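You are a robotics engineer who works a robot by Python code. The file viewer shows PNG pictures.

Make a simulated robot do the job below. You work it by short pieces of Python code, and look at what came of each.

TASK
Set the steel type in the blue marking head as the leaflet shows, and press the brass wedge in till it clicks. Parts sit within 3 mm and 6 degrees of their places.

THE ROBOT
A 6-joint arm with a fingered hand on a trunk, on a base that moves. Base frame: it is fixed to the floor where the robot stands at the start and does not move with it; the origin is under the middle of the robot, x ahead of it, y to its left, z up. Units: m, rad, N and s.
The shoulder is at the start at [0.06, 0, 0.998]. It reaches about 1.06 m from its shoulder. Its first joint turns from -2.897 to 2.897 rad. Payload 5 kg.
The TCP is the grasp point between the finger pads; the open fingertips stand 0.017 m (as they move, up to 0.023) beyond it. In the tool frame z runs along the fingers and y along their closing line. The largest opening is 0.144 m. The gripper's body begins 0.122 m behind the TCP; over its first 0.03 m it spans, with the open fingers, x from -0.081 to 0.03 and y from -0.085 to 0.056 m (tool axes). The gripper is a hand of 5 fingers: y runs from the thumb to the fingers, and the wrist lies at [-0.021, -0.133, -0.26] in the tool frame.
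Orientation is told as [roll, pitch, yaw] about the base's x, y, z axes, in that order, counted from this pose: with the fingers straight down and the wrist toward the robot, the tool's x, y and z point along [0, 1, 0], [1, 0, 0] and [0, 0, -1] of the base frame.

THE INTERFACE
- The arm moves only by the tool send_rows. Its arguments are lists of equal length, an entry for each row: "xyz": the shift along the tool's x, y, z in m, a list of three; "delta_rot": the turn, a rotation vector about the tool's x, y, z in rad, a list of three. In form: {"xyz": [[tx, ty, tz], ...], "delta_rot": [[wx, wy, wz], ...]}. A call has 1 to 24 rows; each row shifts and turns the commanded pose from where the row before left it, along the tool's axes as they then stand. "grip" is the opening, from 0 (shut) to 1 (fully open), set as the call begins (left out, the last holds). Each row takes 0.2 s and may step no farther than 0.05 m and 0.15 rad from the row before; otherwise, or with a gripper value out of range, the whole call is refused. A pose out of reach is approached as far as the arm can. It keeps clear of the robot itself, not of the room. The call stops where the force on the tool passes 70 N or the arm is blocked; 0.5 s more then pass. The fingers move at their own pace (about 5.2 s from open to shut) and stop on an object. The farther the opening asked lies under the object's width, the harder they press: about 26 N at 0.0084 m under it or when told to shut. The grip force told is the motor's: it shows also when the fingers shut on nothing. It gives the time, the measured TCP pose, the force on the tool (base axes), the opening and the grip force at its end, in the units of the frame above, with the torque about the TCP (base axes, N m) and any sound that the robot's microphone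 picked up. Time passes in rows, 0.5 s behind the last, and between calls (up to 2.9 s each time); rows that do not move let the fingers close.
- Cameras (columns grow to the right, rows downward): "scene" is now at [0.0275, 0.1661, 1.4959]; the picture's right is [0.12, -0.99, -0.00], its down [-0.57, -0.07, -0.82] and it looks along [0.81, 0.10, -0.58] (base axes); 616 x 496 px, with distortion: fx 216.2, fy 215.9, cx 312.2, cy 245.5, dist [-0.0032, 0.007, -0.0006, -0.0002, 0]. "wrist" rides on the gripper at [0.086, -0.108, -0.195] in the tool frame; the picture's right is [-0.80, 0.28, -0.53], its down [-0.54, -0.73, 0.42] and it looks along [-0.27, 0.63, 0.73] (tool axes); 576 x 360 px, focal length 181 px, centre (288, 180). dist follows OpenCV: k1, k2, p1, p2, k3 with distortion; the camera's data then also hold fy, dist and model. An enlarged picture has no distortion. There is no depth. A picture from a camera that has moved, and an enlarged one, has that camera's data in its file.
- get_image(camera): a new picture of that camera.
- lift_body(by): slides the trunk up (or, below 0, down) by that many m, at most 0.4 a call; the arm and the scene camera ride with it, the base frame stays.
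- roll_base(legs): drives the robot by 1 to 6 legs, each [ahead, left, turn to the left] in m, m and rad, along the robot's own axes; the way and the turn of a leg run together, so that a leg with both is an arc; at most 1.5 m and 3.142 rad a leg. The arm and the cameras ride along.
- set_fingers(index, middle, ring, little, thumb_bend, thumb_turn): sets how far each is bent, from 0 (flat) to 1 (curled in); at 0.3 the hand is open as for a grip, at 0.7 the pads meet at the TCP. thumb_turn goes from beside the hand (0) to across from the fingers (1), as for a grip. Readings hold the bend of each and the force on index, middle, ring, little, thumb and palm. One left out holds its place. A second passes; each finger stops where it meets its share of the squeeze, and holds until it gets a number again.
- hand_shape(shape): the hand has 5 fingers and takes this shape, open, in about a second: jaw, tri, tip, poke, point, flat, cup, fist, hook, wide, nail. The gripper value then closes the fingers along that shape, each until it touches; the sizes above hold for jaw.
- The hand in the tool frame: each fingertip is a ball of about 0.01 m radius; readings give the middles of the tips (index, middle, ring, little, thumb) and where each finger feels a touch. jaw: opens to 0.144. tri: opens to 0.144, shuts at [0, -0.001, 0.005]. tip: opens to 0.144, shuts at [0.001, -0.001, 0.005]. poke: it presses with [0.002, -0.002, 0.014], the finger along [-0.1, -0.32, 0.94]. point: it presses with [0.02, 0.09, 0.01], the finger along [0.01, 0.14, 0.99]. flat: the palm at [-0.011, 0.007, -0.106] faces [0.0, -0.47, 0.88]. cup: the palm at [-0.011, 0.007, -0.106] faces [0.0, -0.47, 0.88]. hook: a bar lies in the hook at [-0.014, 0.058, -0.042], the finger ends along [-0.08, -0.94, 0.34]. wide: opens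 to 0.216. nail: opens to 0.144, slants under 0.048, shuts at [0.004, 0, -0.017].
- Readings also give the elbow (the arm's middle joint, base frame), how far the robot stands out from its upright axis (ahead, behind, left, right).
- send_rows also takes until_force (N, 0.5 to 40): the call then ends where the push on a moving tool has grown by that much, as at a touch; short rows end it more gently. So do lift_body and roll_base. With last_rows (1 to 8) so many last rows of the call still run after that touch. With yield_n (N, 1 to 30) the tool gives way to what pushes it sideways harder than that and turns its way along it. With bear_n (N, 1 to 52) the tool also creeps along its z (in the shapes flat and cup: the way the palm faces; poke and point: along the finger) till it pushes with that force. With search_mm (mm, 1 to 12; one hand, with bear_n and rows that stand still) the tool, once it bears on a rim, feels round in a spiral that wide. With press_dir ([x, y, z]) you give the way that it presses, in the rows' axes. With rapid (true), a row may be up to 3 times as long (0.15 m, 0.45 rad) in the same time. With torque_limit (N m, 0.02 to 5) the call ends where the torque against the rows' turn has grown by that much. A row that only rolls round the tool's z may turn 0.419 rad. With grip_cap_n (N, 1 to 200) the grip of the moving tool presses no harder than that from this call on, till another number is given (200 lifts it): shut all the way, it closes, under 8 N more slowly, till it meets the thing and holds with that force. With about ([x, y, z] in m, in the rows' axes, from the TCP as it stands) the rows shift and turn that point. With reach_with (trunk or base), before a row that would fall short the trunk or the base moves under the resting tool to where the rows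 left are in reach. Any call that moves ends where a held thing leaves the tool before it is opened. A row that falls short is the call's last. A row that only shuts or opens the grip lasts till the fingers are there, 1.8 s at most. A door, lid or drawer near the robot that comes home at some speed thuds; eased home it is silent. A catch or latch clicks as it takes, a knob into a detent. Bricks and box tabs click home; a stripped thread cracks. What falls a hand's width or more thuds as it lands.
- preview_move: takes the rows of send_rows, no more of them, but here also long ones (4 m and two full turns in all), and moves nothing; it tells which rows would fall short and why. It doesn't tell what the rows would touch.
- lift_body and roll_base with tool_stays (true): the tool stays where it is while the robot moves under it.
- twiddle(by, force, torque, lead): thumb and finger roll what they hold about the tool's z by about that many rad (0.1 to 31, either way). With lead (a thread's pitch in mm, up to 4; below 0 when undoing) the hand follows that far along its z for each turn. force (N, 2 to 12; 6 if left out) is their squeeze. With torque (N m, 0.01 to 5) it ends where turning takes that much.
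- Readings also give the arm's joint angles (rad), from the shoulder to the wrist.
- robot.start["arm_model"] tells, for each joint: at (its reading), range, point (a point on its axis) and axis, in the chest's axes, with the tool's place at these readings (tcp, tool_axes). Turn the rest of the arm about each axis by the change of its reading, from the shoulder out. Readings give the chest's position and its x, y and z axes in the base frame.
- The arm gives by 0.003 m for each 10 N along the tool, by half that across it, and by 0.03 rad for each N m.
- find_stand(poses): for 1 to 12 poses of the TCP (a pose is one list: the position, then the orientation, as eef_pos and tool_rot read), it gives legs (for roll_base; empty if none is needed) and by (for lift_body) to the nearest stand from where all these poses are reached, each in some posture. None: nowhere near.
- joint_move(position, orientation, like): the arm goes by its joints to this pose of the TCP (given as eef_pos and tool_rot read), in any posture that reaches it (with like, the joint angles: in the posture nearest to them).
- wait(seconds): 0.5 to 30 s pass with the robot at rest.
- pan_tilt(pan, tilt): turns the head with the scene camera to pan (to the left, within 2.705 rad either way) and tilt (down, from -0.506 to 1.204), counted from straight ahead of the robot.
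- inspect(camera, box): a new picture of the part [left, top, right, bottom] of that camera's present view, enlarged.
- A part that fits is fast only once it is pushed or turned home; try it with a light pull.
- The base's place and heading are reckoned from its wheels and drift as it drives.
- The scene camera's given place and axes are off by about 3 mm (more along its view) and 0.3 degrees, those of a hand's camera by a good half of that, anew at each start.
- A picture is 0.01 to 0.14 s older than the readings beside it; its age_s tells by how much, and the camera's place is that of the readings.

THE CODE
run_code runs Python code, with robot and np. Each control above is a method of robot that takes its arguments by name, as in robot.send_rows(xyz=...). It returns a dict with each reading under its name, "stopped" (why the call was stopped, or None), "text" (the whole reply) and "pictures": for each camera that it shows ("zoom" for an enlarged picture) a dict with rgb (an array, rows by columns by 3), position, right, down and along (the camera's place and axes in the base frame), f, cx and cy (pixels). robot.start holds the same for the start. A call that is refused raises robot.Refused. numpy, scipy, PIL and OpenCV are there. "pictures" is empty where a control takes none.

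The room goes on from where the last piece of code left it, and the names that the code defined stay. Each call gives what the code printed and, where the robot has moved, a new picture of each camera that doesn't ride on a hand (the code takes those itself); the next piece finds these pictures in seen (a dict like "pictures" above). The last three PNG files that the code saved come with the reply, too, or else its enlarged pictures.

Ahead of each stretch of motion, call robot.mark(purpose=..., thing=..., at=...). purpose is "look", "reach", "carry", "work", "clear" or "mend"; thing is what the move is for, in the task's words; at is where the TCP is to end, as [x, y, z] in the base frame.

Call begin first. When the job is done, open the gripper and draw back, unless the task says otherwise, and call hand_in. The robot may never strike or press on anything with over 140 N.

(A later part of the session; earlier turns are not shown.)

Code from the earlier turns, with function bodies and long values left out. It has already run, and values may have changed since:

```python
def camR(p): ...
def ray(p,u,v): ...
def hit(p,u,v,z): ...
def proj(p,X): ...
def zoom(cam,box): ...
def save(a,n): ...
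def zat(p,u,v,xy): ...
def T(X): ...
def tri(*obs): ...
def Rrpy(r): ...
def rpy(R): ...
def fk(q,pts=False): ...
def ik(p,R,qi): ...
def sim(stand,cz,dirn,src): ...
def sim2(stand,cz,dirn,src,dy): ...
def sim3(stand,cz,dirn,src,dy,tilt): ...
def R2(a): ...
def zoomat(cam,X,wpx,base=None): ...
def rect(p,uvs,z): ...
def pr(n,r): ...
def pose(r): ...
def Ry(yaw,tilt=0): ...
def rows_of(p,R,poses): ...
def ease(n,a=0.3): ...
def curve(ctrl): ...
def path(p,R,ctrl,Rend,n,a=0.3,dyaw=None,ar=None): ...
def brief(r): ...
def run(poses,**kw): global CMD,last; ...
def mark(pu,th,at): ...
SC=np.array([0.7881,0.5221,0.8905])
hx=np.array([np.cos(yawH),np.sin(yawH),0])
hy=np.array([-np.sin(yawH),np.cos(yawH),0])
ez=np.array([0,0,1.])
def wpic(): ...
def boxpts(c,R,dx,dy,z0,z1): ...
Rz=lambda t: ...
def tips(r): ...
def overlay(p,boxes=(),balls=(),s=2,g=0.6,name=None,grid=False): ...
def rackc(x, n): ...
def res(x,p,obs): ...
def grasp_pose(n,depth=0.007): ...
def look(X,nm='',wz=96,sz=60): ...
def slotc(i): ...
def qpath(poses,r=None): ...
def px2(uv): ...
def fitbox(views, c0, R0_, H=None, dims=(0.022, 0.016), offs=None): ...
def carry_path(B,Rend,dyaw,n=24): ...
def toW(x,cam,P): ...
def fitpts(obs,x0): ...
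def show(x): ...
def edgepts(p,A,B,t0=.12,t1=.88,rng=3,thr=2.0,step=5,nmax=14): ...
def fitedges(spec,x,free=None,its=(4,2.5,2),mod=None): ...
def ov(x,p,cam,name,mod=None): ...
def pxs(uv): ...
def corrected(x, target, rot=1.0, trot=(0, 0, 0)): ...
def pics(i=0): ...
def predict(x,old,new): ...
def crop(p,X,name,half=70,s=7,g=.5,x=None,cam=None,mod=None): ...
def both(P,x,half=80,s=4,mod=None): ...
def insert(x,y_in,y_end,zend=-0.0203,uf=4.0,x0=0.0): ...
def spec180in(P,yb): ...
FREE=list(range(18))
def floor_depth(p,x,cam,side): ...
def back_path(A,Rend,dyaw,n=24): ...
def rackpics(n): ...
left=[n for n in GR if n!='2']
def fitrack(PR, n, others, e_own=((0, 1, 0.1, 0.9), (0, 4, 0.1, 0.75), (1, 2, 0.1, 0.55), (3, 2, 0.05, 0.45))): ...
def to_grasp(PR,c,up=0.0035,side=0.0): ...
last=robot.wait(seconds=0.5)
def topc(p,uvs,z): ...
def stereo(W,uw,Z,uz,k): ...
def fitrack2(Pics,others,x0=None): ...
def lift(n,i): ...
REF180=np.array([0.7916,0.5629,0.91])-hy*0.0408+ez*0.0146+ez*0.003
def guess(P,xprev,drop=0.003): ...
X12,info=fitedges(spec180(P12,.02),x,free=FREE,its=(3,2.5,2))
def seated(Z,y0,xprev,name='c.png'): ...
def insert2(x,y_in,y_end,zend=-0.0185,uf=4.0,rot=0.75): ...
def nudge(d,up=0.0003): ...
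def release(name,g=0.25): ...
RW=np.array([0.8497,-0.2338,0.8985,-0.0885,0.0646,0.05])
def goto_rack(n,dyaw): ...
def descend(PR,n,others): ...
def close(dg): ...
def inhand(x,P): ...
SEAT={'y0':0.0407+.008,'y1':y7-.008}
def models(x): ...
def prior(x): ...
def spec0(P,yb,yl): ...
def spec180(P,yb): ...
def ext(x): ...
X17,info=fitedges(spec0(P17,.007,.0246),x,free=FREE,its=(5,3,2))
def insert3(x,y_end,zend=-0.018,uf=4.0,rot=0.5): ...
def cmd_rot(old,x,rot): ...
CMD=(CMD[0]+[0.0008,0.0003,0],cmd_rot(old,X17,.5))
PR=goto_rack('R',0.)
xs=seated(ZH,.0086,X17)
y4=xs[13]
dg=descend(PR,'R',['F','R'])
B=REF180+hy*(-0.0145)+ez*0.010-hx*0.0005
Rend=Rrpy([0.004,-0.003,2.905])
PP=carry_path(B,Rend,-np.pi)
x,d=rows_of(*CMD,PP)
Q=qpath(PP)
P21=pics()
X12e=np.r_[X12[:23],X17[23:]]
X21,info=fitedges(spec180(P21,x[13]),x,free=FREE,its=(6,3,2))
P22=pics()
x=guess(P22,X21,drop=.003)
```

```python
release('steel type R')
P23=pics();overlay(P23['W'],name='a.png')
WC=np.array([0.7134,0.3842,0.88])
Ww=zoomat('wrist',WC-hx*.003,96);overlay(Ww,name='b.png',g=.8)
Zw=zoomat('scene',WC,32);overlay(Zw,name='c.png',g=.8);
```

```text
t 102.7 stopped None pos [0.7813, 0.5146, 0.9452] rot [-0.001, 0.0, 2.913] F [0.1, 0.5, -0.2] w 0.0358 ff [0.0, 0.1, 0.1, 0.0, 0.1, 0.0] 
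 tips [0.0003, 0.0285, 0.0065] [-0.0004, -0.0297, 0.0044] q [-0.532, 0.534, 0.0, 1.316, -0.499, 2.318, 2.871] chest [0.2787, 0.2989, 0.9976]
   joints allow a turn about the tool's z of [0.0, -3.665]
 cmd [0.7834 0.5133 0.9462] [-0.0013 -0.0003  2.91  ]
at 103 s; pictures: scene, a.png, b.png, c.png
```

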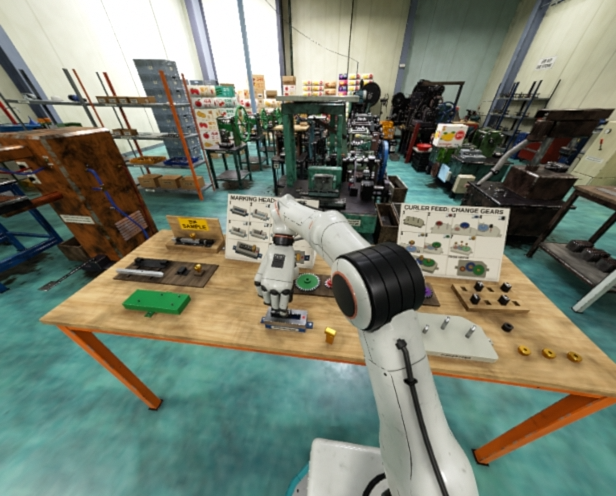

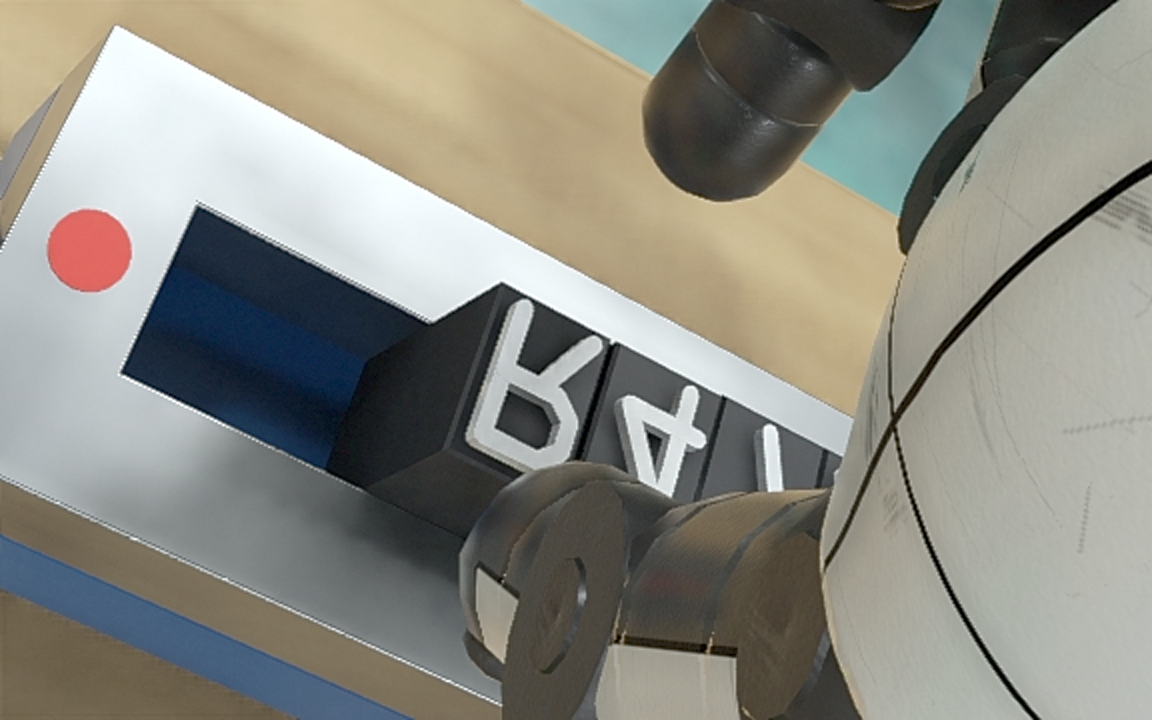

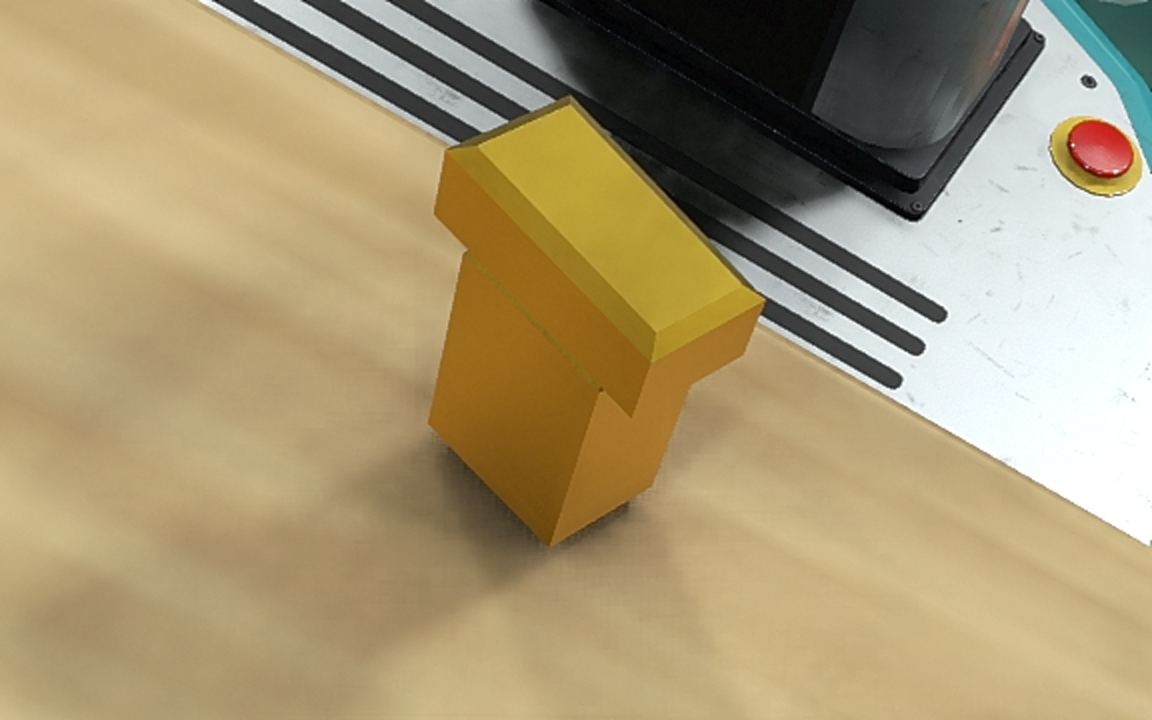

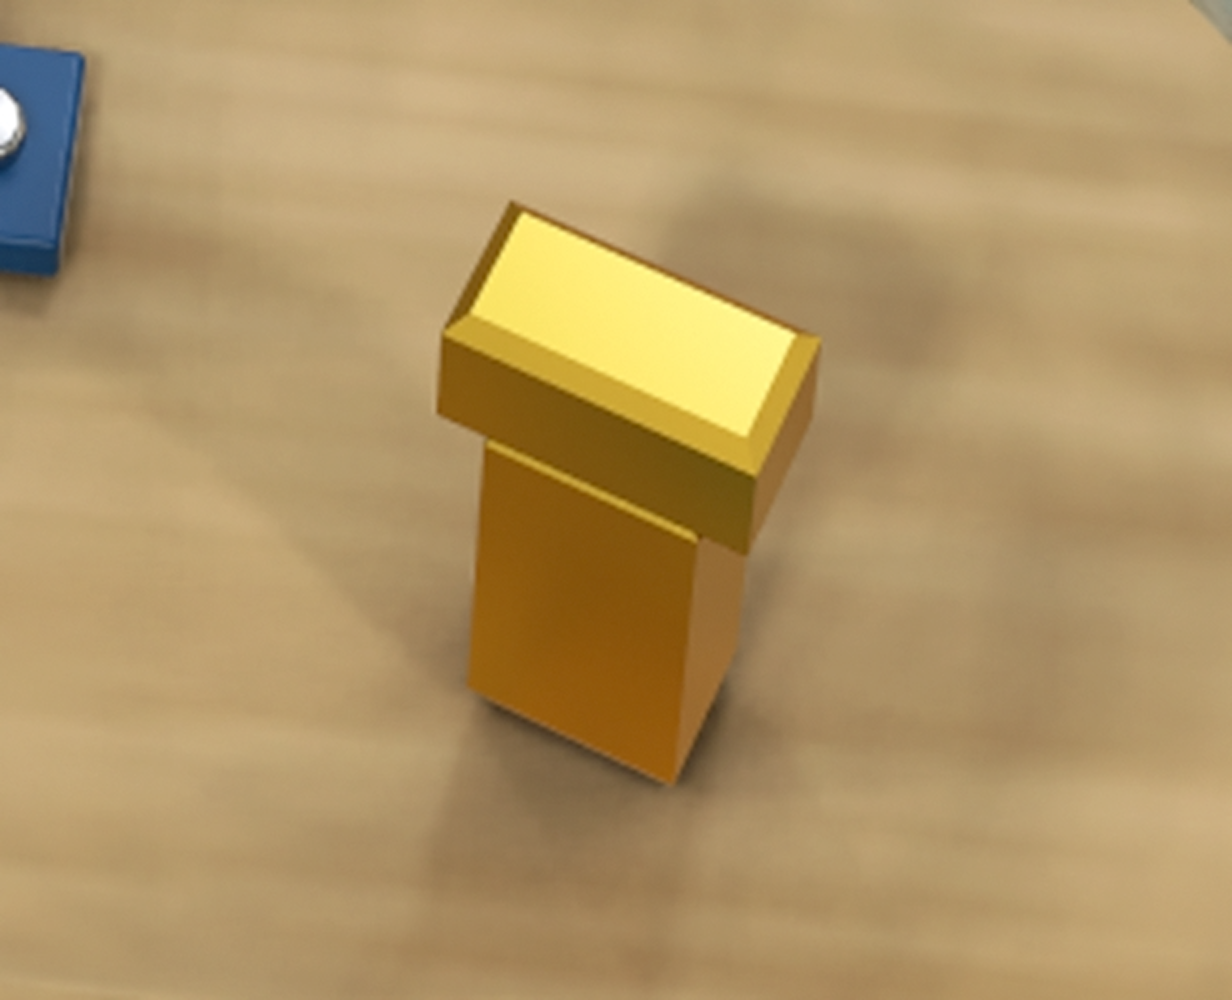

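```python
left.remove('R')
PR=goto_rack('K',np.pi)
bx=[boxpts(rackc(RW,n),Rz(RW[3]),.022,.016,0,-.03) for n in left]
overlay(PR['W'],bx,name='a.png');overlay(PR['Wb'],bx,name='b.png')
ZH=zoomat('scene',SC,56);xs=seated(ZH,-.0078,X17)
```

```text
0.0412167524844225 0.1464112539924027
[-0.5459  0.0812  0.      1.1668 -1.2118  0.7104 -1.2795  0.    ] [0.71   0.6498 0.     1.81   0.2683 2.5708 2.8182 0.    ]
t 108.5 stopped None pos [0.8868, -0.2116, 0.9343] rot [0.001, 0.005, -0.141] F [-0.2, -0.7, -0.5] w 0.042 ff [0.0, 0.0, 0.0, 0.1, 0.0, 0.0] 
 tips [0.0087, 0.028, 0.0056] [-0.0004, -0.0297, 0.0044] q [0.703, 0.642, 0.0, 1.176, 0.26, 1.045, -1.267] chest [0.2783, 0.2962, 0.9982]
   joints allow a turn about the tool's z of [2.094, -0.698]
 cmd [ 0.8871 -0.2126  0.934 ] [ 0.    0.   -0.14]
[[0.0087, 0.028, 0.0056], [-0.0195, -0.0064, -0.0668], [-0.0369, -0.0102, -0.0784], [-0.0506, -0.0123, -0.0886], [-0.0004, -0.0297, 0.0044]]
seated [  0.    -8.19 -17.17] [((1, 5), 10, -0.01, 0.13), ((5, 6), 3, -0.06, 0.07), ((2, 3), 8, 0.02, 0.06)]
at 110 s; pictures: scene, a.png, b.png, c.png
```

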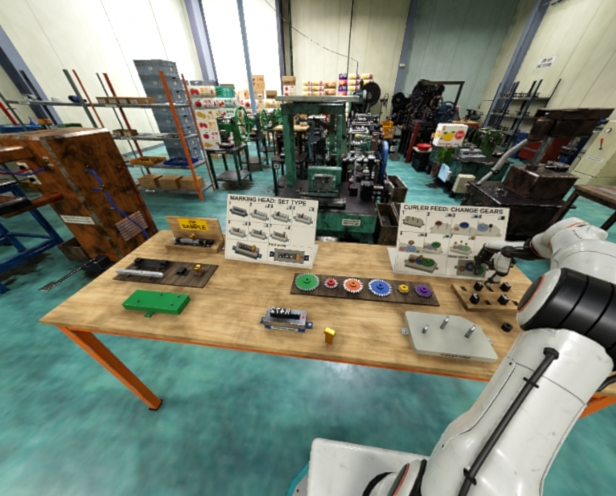

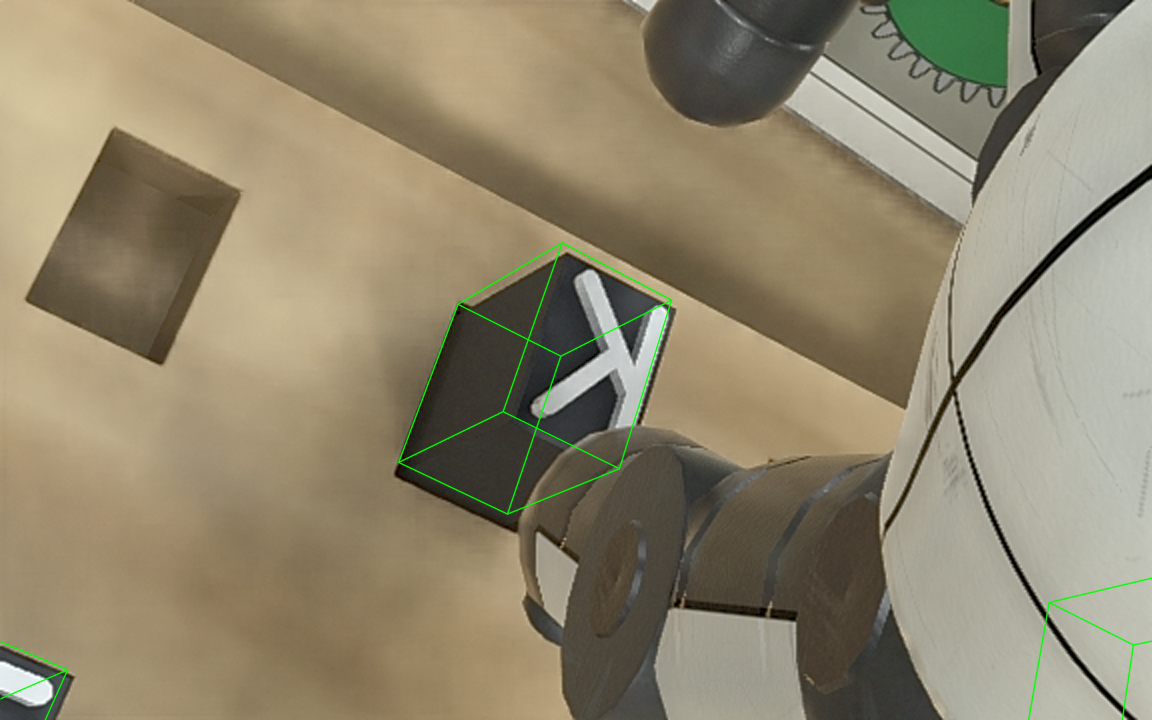

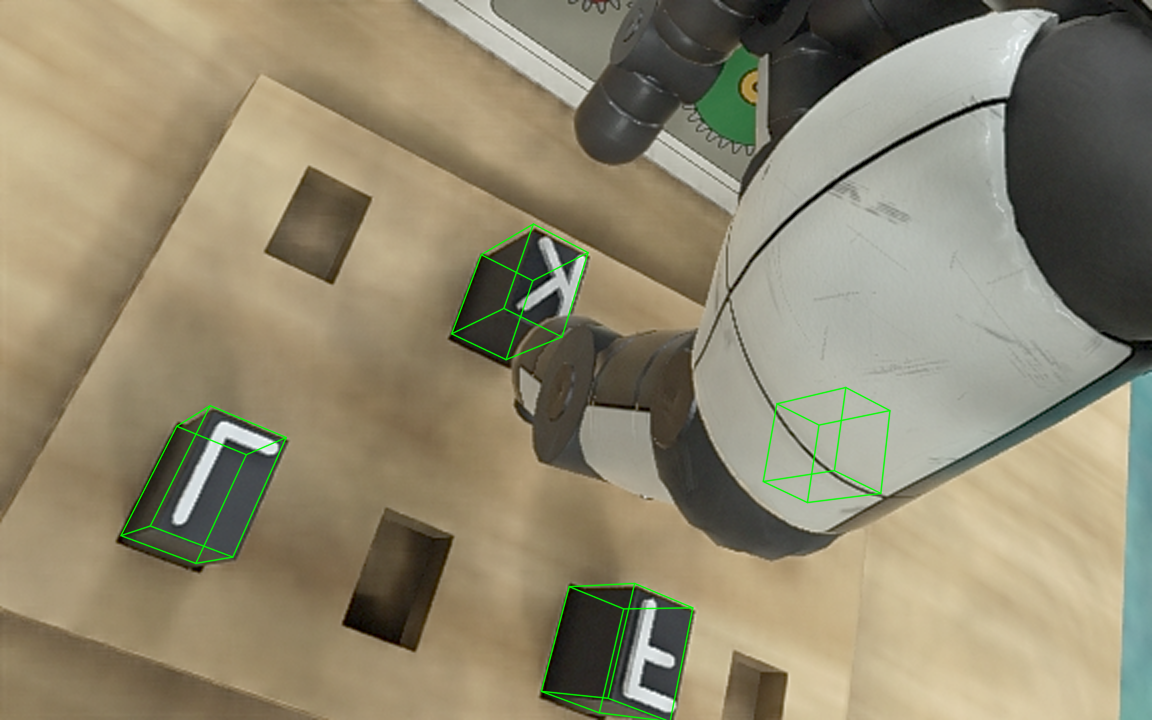

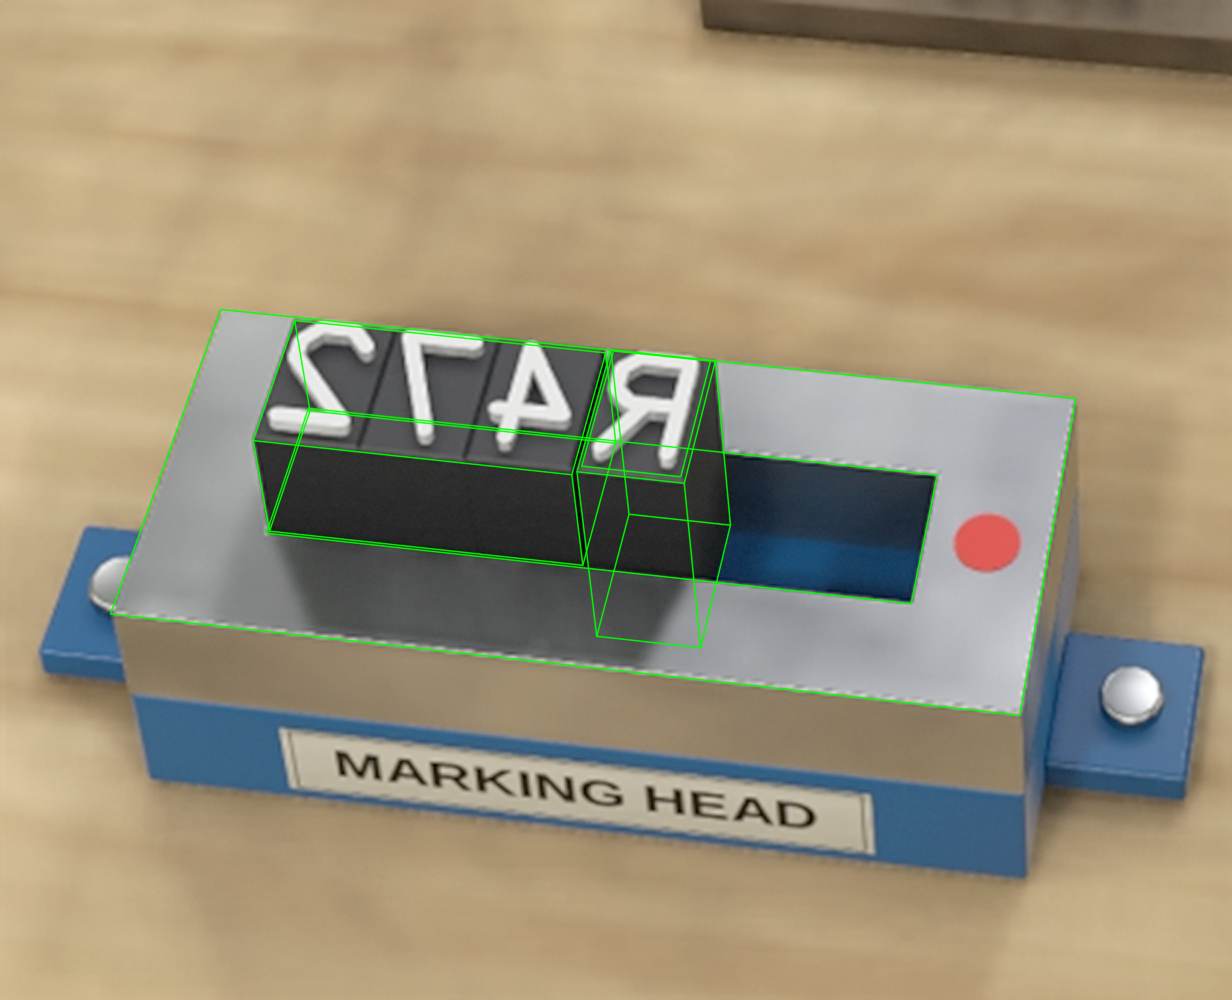

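```python
yR=xs[13];SEAT['y1']=yR-.008
print(last['text'])
w=wpic()
Wn=zoomat('wrist',pose(last)[0]+ez*0.01,160,w)
overlay(Wn,[],tips(last),name='a.png');overlay(zoomat('scene',pose(last)[0]+ez*0.04,70),[],tips(last),name='b.png');
```

```text
time: 108.5
eef_pos: [0.8868, -0.2116, 0.9343]
tool_rot: [0.001, 0.005, -0.141]
force: [-0.2, -0.7, -0.5]
ft_torque: [0.01, 0.03, -0.02]
grip_width: 0.042
finger_force: 0.0
shape: tip
bend: [0.6, 0.93, 0.95, 0.96, 0.6, 1.0]
finger forces: [0.0, 0.0, 0.0, 0.1, 0.0, 0.0]
fingertips: [[0.0087, 0.028, 0.0056], [-0.0195, -0.0064, -0.0668], [-0.0369, -0.0102, -0.0784], [-0.0506, -0.0123, -0.0886], [-0.0004, -0.0297, 0.0044]]
joint angles: [0.703, 0.642, 0.0, 1.176, 0.26, 1.045, -1.267]
elbow: [0.492, 0.0992, 1.2587]
joints allow a turn about the tool's z of: [2.094, -0.698]
trunk travel left (down, up): [-0.407, 0.183]
robot x, y, heading: [0.2767, 0.2977, -0.175]
stands out: [0.755, 0.319, 0.319, 0.483]
chest position: [0.2783, 0.2962, 0.9982]
chest axes: [[0.985, -0.1724, -0.0012], [0.1724, 0.985, 0.0008], [0.001, -0.001, 1.0]]
head pan, tilt: [0.124, 0.616]
at 112 s; pictures: a.png, b.png
```

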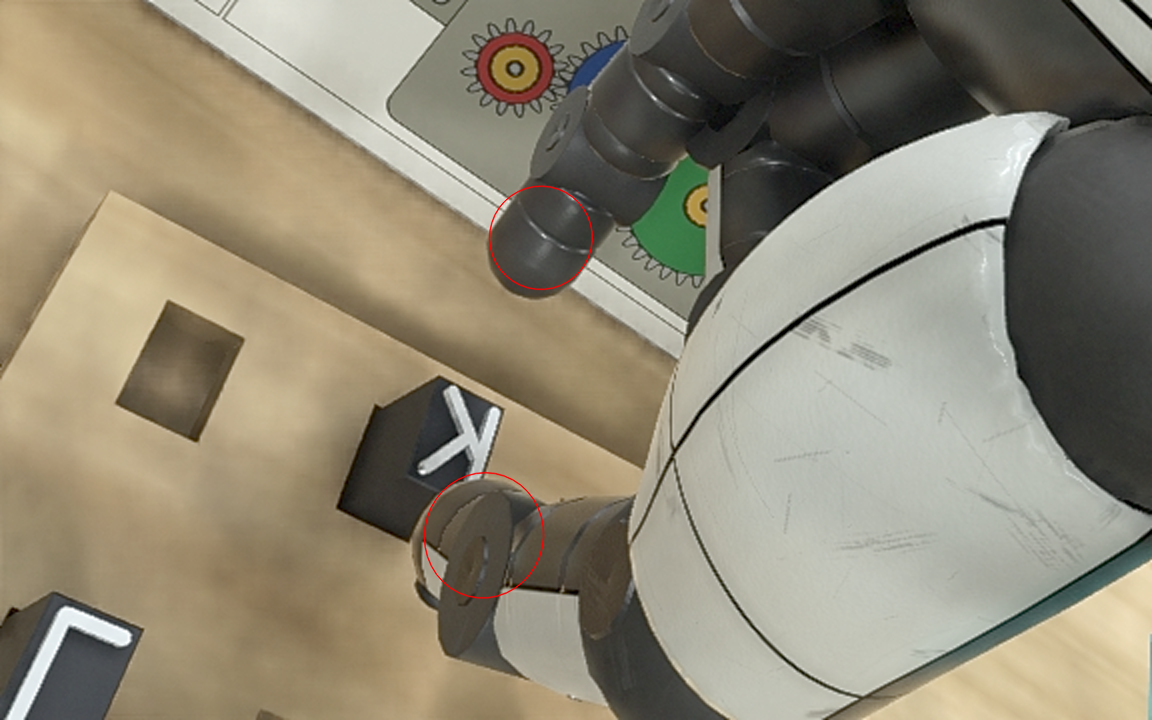

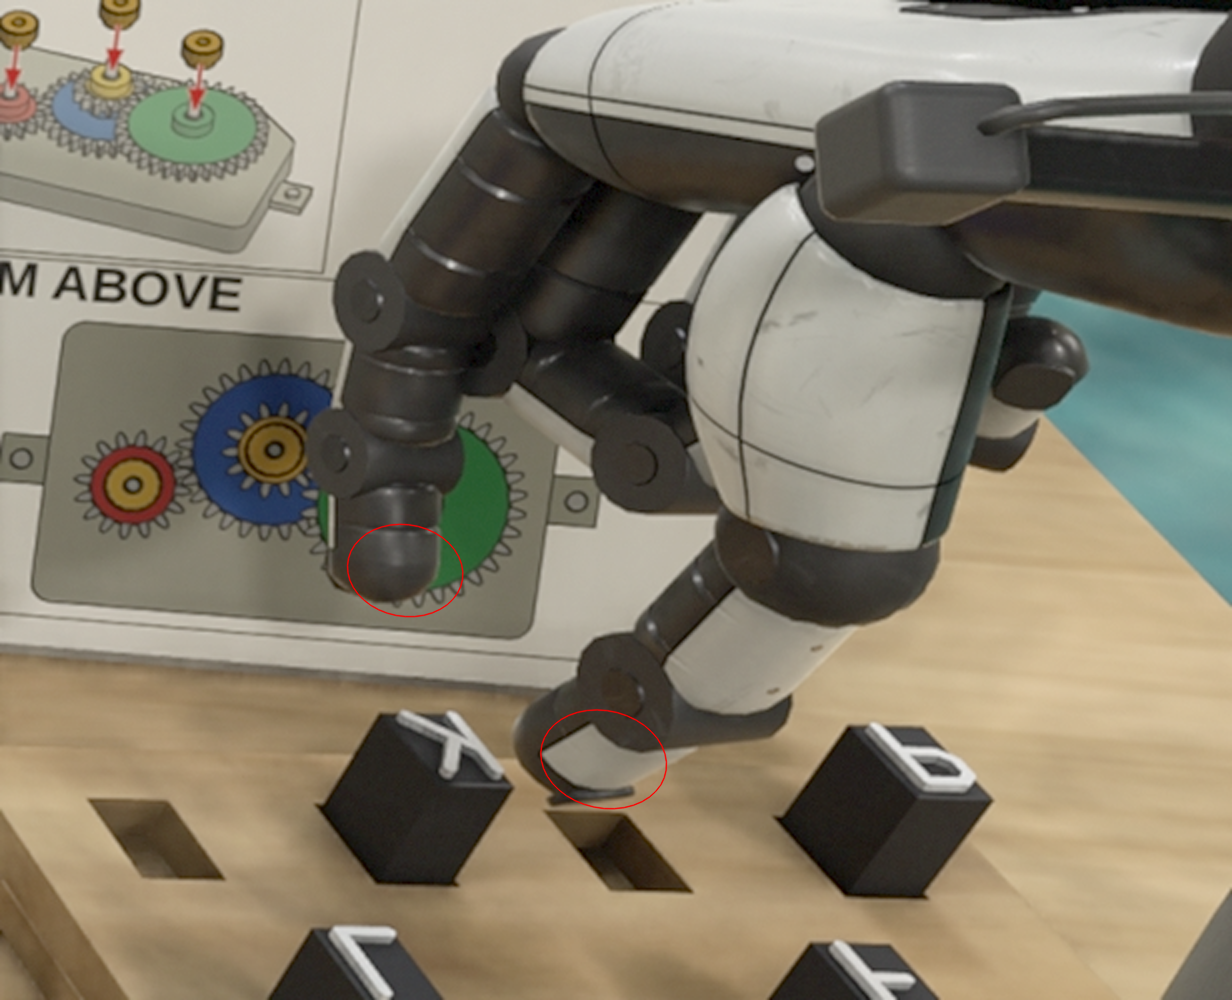

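```python
p,R=CMD
mark('mend','pinch for steel type K',p)
run([(p,R)],grip=0.42);print(last['fingertips'],last['bend'],last['finger_force'])
overlay(zoomat('scene',pose(last)[0]+ez*0.04,70),[],tips(last),name='b.png');
```

```text
t 113.3 stopped None pos [0.8872, -0.2124, 0.9351] rot [0.001, 0.005, -0.141] F [-0.3, -0.5, 0.1] w 0.0637 ff [0.1, 0.1, 0.1, 0.1, 0.0, 0.1] 
 tips [0.0099, 0.0399, 0.0056] [-0.0004, -0.0413, 0.0038] q [0.703, 0.641, 0.0, 1.175, 0.258, 1.047, -1.265] chest [0.2783, 0.2961, 0.9982]
   mean force [-0.13, 0.22, -0.34]
   joints allow a turn about the tool's z of [2.094, -0.698]
 cmd [ 0.8871 -0.2126  0.934 ] [ 0.    0.   -0.14]
[[0.0099, 0.0399, 0.0056], [-0.0194, -0.0053, -0.0666], [-0.0369, -0.0102, -0.0784], [-0.0515, -0.0109, -0.0882], [-0.0004, -0.0413, 0.0038]] [0.53, 0.93, 0.95, 0.96, 0.54, 1.0] 0.1
at 113 s; pictures: scene, b.png
```

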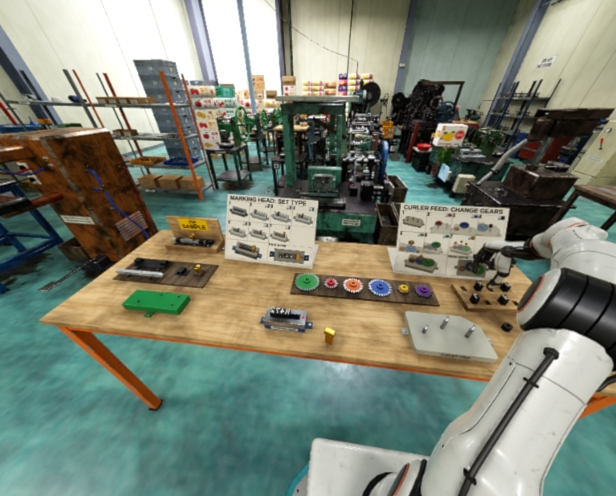

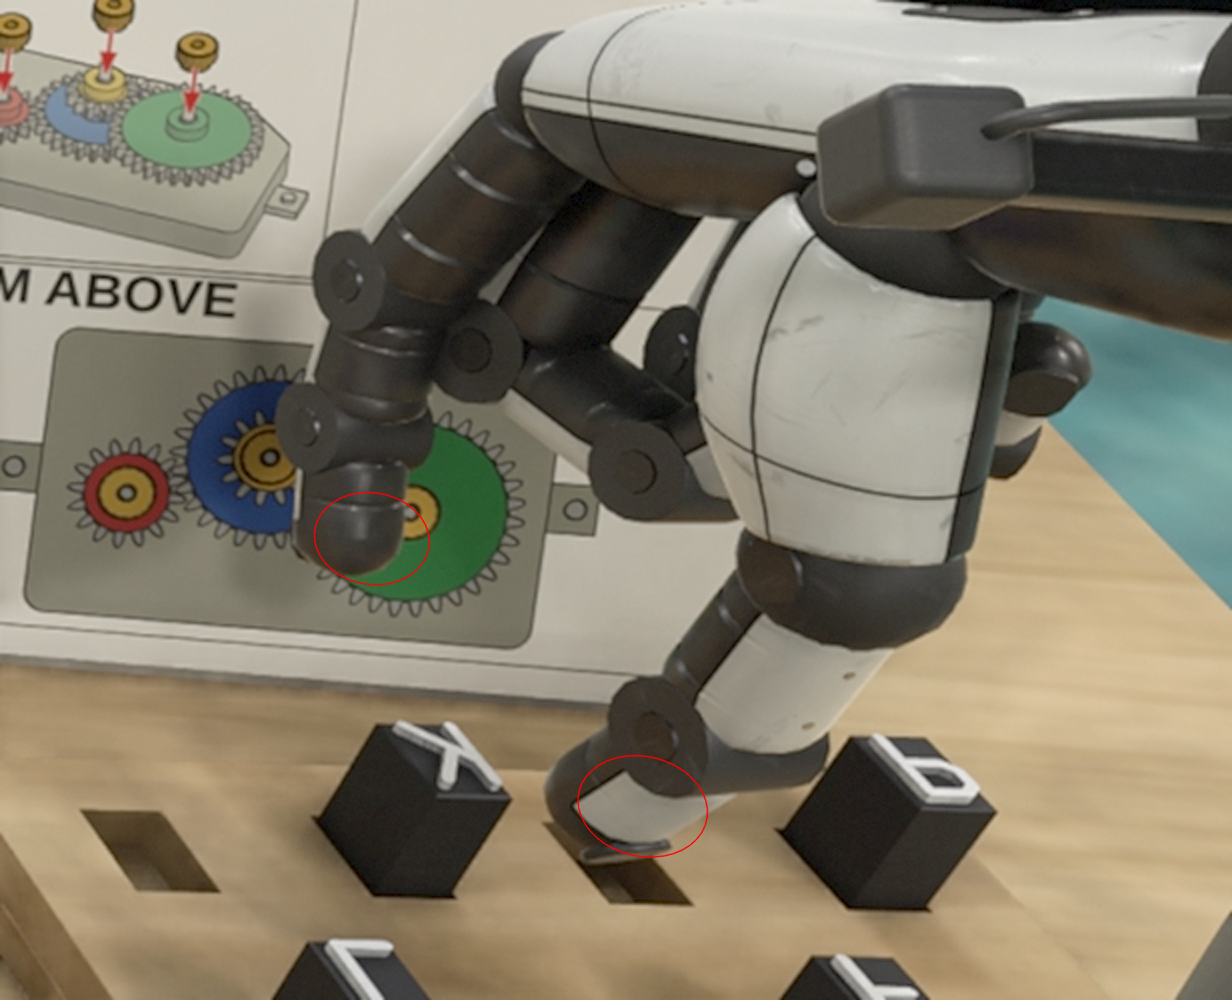

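```python
p,R=CMD
run([(p,R)],grip=0.62);print(last['fingertips'],last['bend'],last['finger_force'])
overlay(zoomat('scene',pose(last)[0]+ez*0.04,70),[],tips(last),name='b.png');
overlay(zoomat('wrist',pose(last)[0]+ez*0.03+hx*.03,128),[],tips(last),name='a.png');
```

```text
t 114.4 stopped None pos [0.8872, -0.2125, 0.9351] rot [0.001, 0.005, -0.141] F [0.6, -1.1, -0.9] w 0.09 ff [0.0, 0.0, 0.1, 0.1, 0.1, 0.0] 
 tips [0.0039, 0.0547, 0.0057] [-0.0009, -0.0556, 0.0041] q [0.703, 0.641, 0.0, 1.175, 0.258, 1.047, -1.265] chest [0.2783, 0.2961, 0.9982]
   mean force [0.11, -0.17, -0.09]
   joints allow a turn about the tool's z of [2.094, -0.698]
 cmd [ 0.8871 -0.2126  0.934 ] [ 0.    0.   -0.14]
[[0.0039, 0.0547, 0.0057], [-0.0212, -0.0052, -0.0675], [-0.0373, -0.0104, -0.0778], [-0.0518, -0.0116, -0.0881], [-0.0009, -0.0556, 0.0041]] [0.45, 0.93, 0.95, 0.96, 0.45, 1.0] 0.1
at 114 s; pictures: scene, b.png, a.png
```

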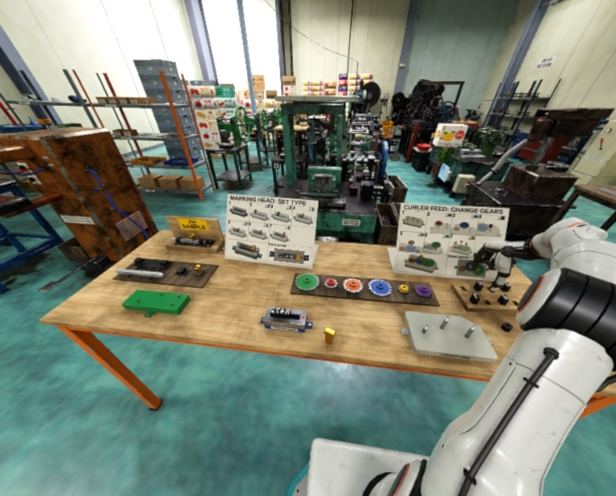

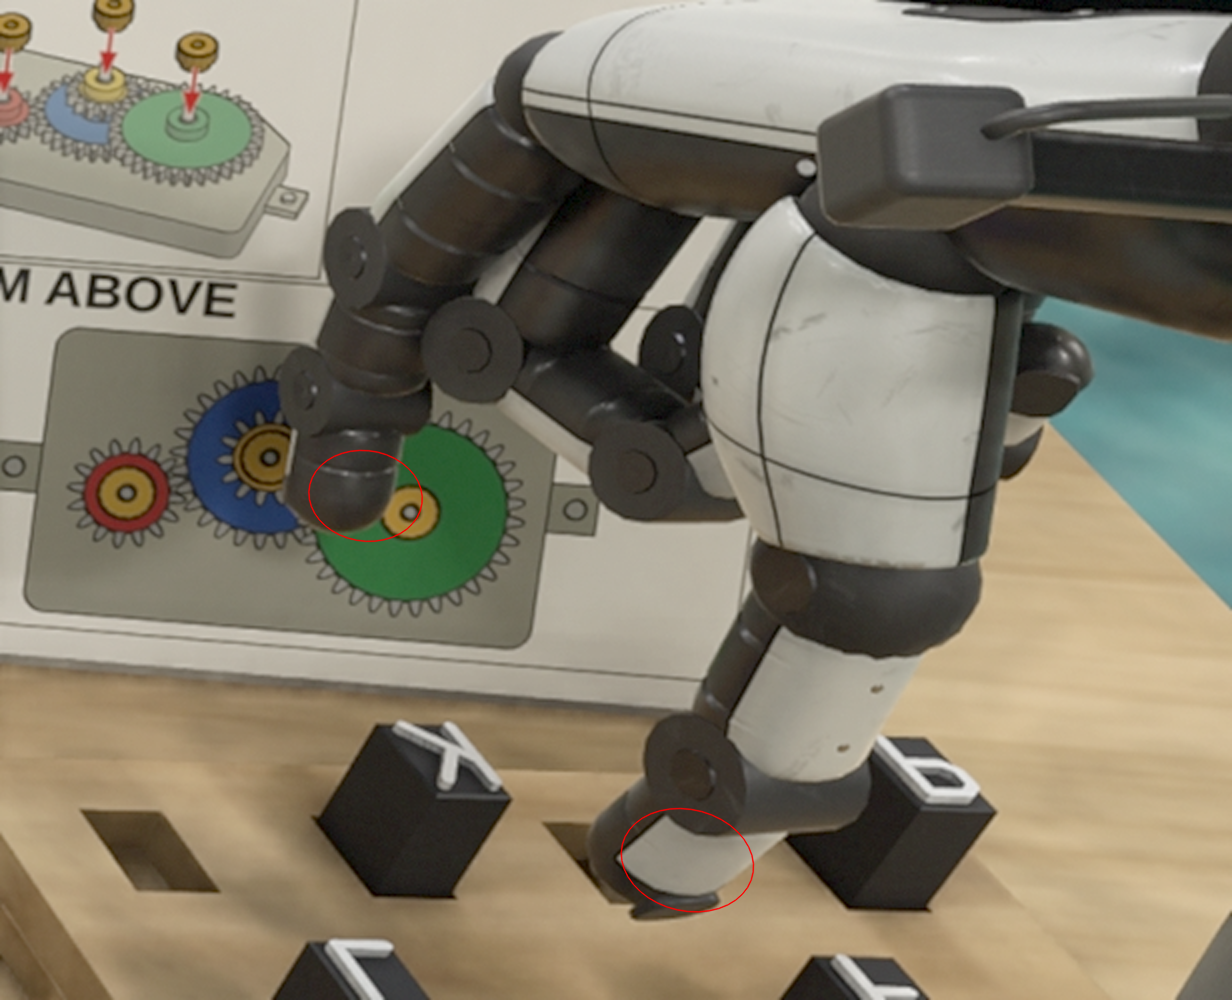

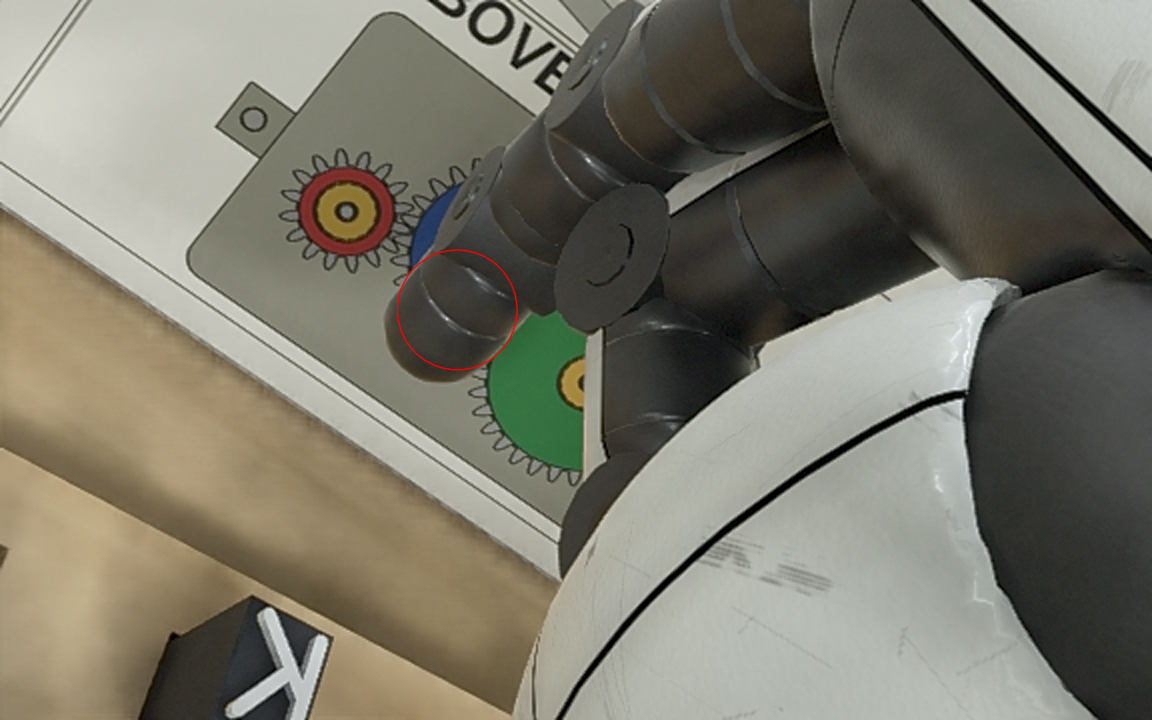

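```python
p,R=CMD
run([(p,R)],grip=0.28);print(last['fingertips'],last['bend'],last['finger_force'])
overlay(zoomat('scene',pose(last)[0]+ez*0.04,70),[],tips(last),name='b.png');
```

```text
t 117.3 stopped None pos [0.8872, -0.2124, 0.9351] rot [0.001, 0.005, -0.141] F [0.4, 1.3, -0.3] w 0.041 ff [0.0, 0.0, 0.0, 0.1, 0.1, 0.0] 
 tips [0.0049, 0.0321, 0.0057] [0.0003, -0.0307, 0.0039] q [0.703, 0.641, 0.0, 1.175, 0.258, 1.047, -1.265] chest [0.2783, 0.2961, 0.9982]
   mean force [0.05, -0.02, -0.06]
   joints allow a turn about the tool's z of [2.094, -0.698]
 cmd [ 0.8871 -0.2126  0.934 ] [ 0.    0.   -0.14]
[[0.0049, 0.0321, 0.0057], [-0.018, -0.0072, -0.0699], [-0.0373, -0.0104, -0.0778], [-0.0518, -0.0116, -0.0881], [0.0003, -0.0307, 0.0039]] [0.57, 0.95, 0.95, 0.96, 0.6, 1.0] 0.1
at 117 s; pictures: scene, b.png
```

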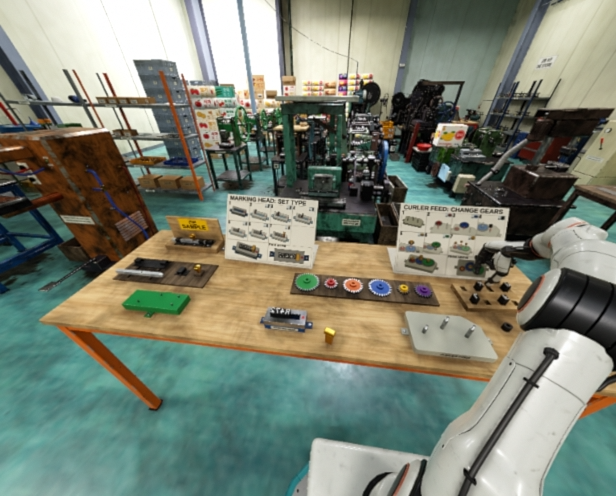

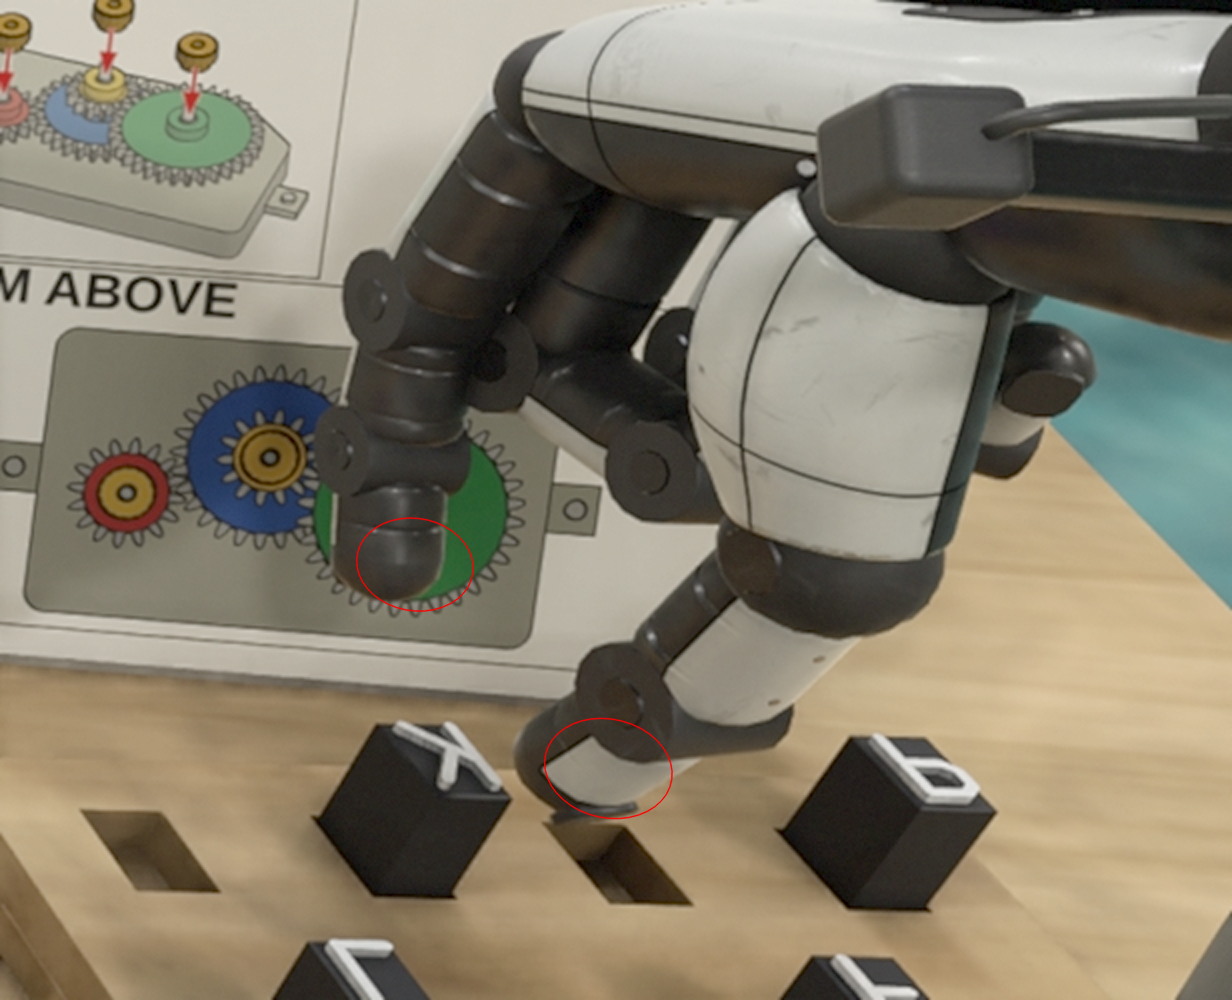

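```python
PR=rackpics('K')
mark('reach','steel type K',[0.8865,-0.2135,0.897])
dg=descend(PR,'K',['L','F','K']);print(last['fingertips'],last['bend'],last['finger_force'])
overlay(zoomat('scene',pose(last)[0]+ez*0.03,70),[],tips(last),name='b.png');
```

```text
[ 0.8497 -0.2353  0.8969 -0.0848  0.0216  0.0155] 0.20762063526232255
dg [-0.0006 -0.0009 -0.0393]
t 119.1 stopped None pos [0.8859, -0.2127, 0.8936] rot [0.001, 0.005, -0.141] F [0.8, 0.2, 0.5] w 0.0446 ff [0.0, 0.1, 0.2, 0.0, 0.1, 0.1] 
 tips [0.0065, 0.0327, 0.0056] [0.0003, -0.0307, 0.0039] q [0.705, 0.667, 0.0, 1.232, 0.323, 0.965, -1.302] chest [0.2783, 0.2961, 0.9982]
   joints allow a turn about the tool's z of [2.269, -0.698]
 cmd [ 0.8865 -0.2135  0.8947] [ 0.    0.   -0.14]
[ 0.8485 -0.2336  0.8998 -0.0796  0.0225  0.0155] 0.24813904542844128
left over [-0.0006  0.0009  0.0026]
[[0.0065, 0.0327, 0.0056], [-0.0209, -0.0085, -0.07], [-0.0372, -0.0103, -0.0776], [-0.0533, -0.0109, -0.0885], [0.0003, -0.0307, 0.0039]] [0.57, 0.95, 0.95, 0.96, 0.59, 1.0] 0.1
at 119 s; pictures: scene, a.png, b.png
```

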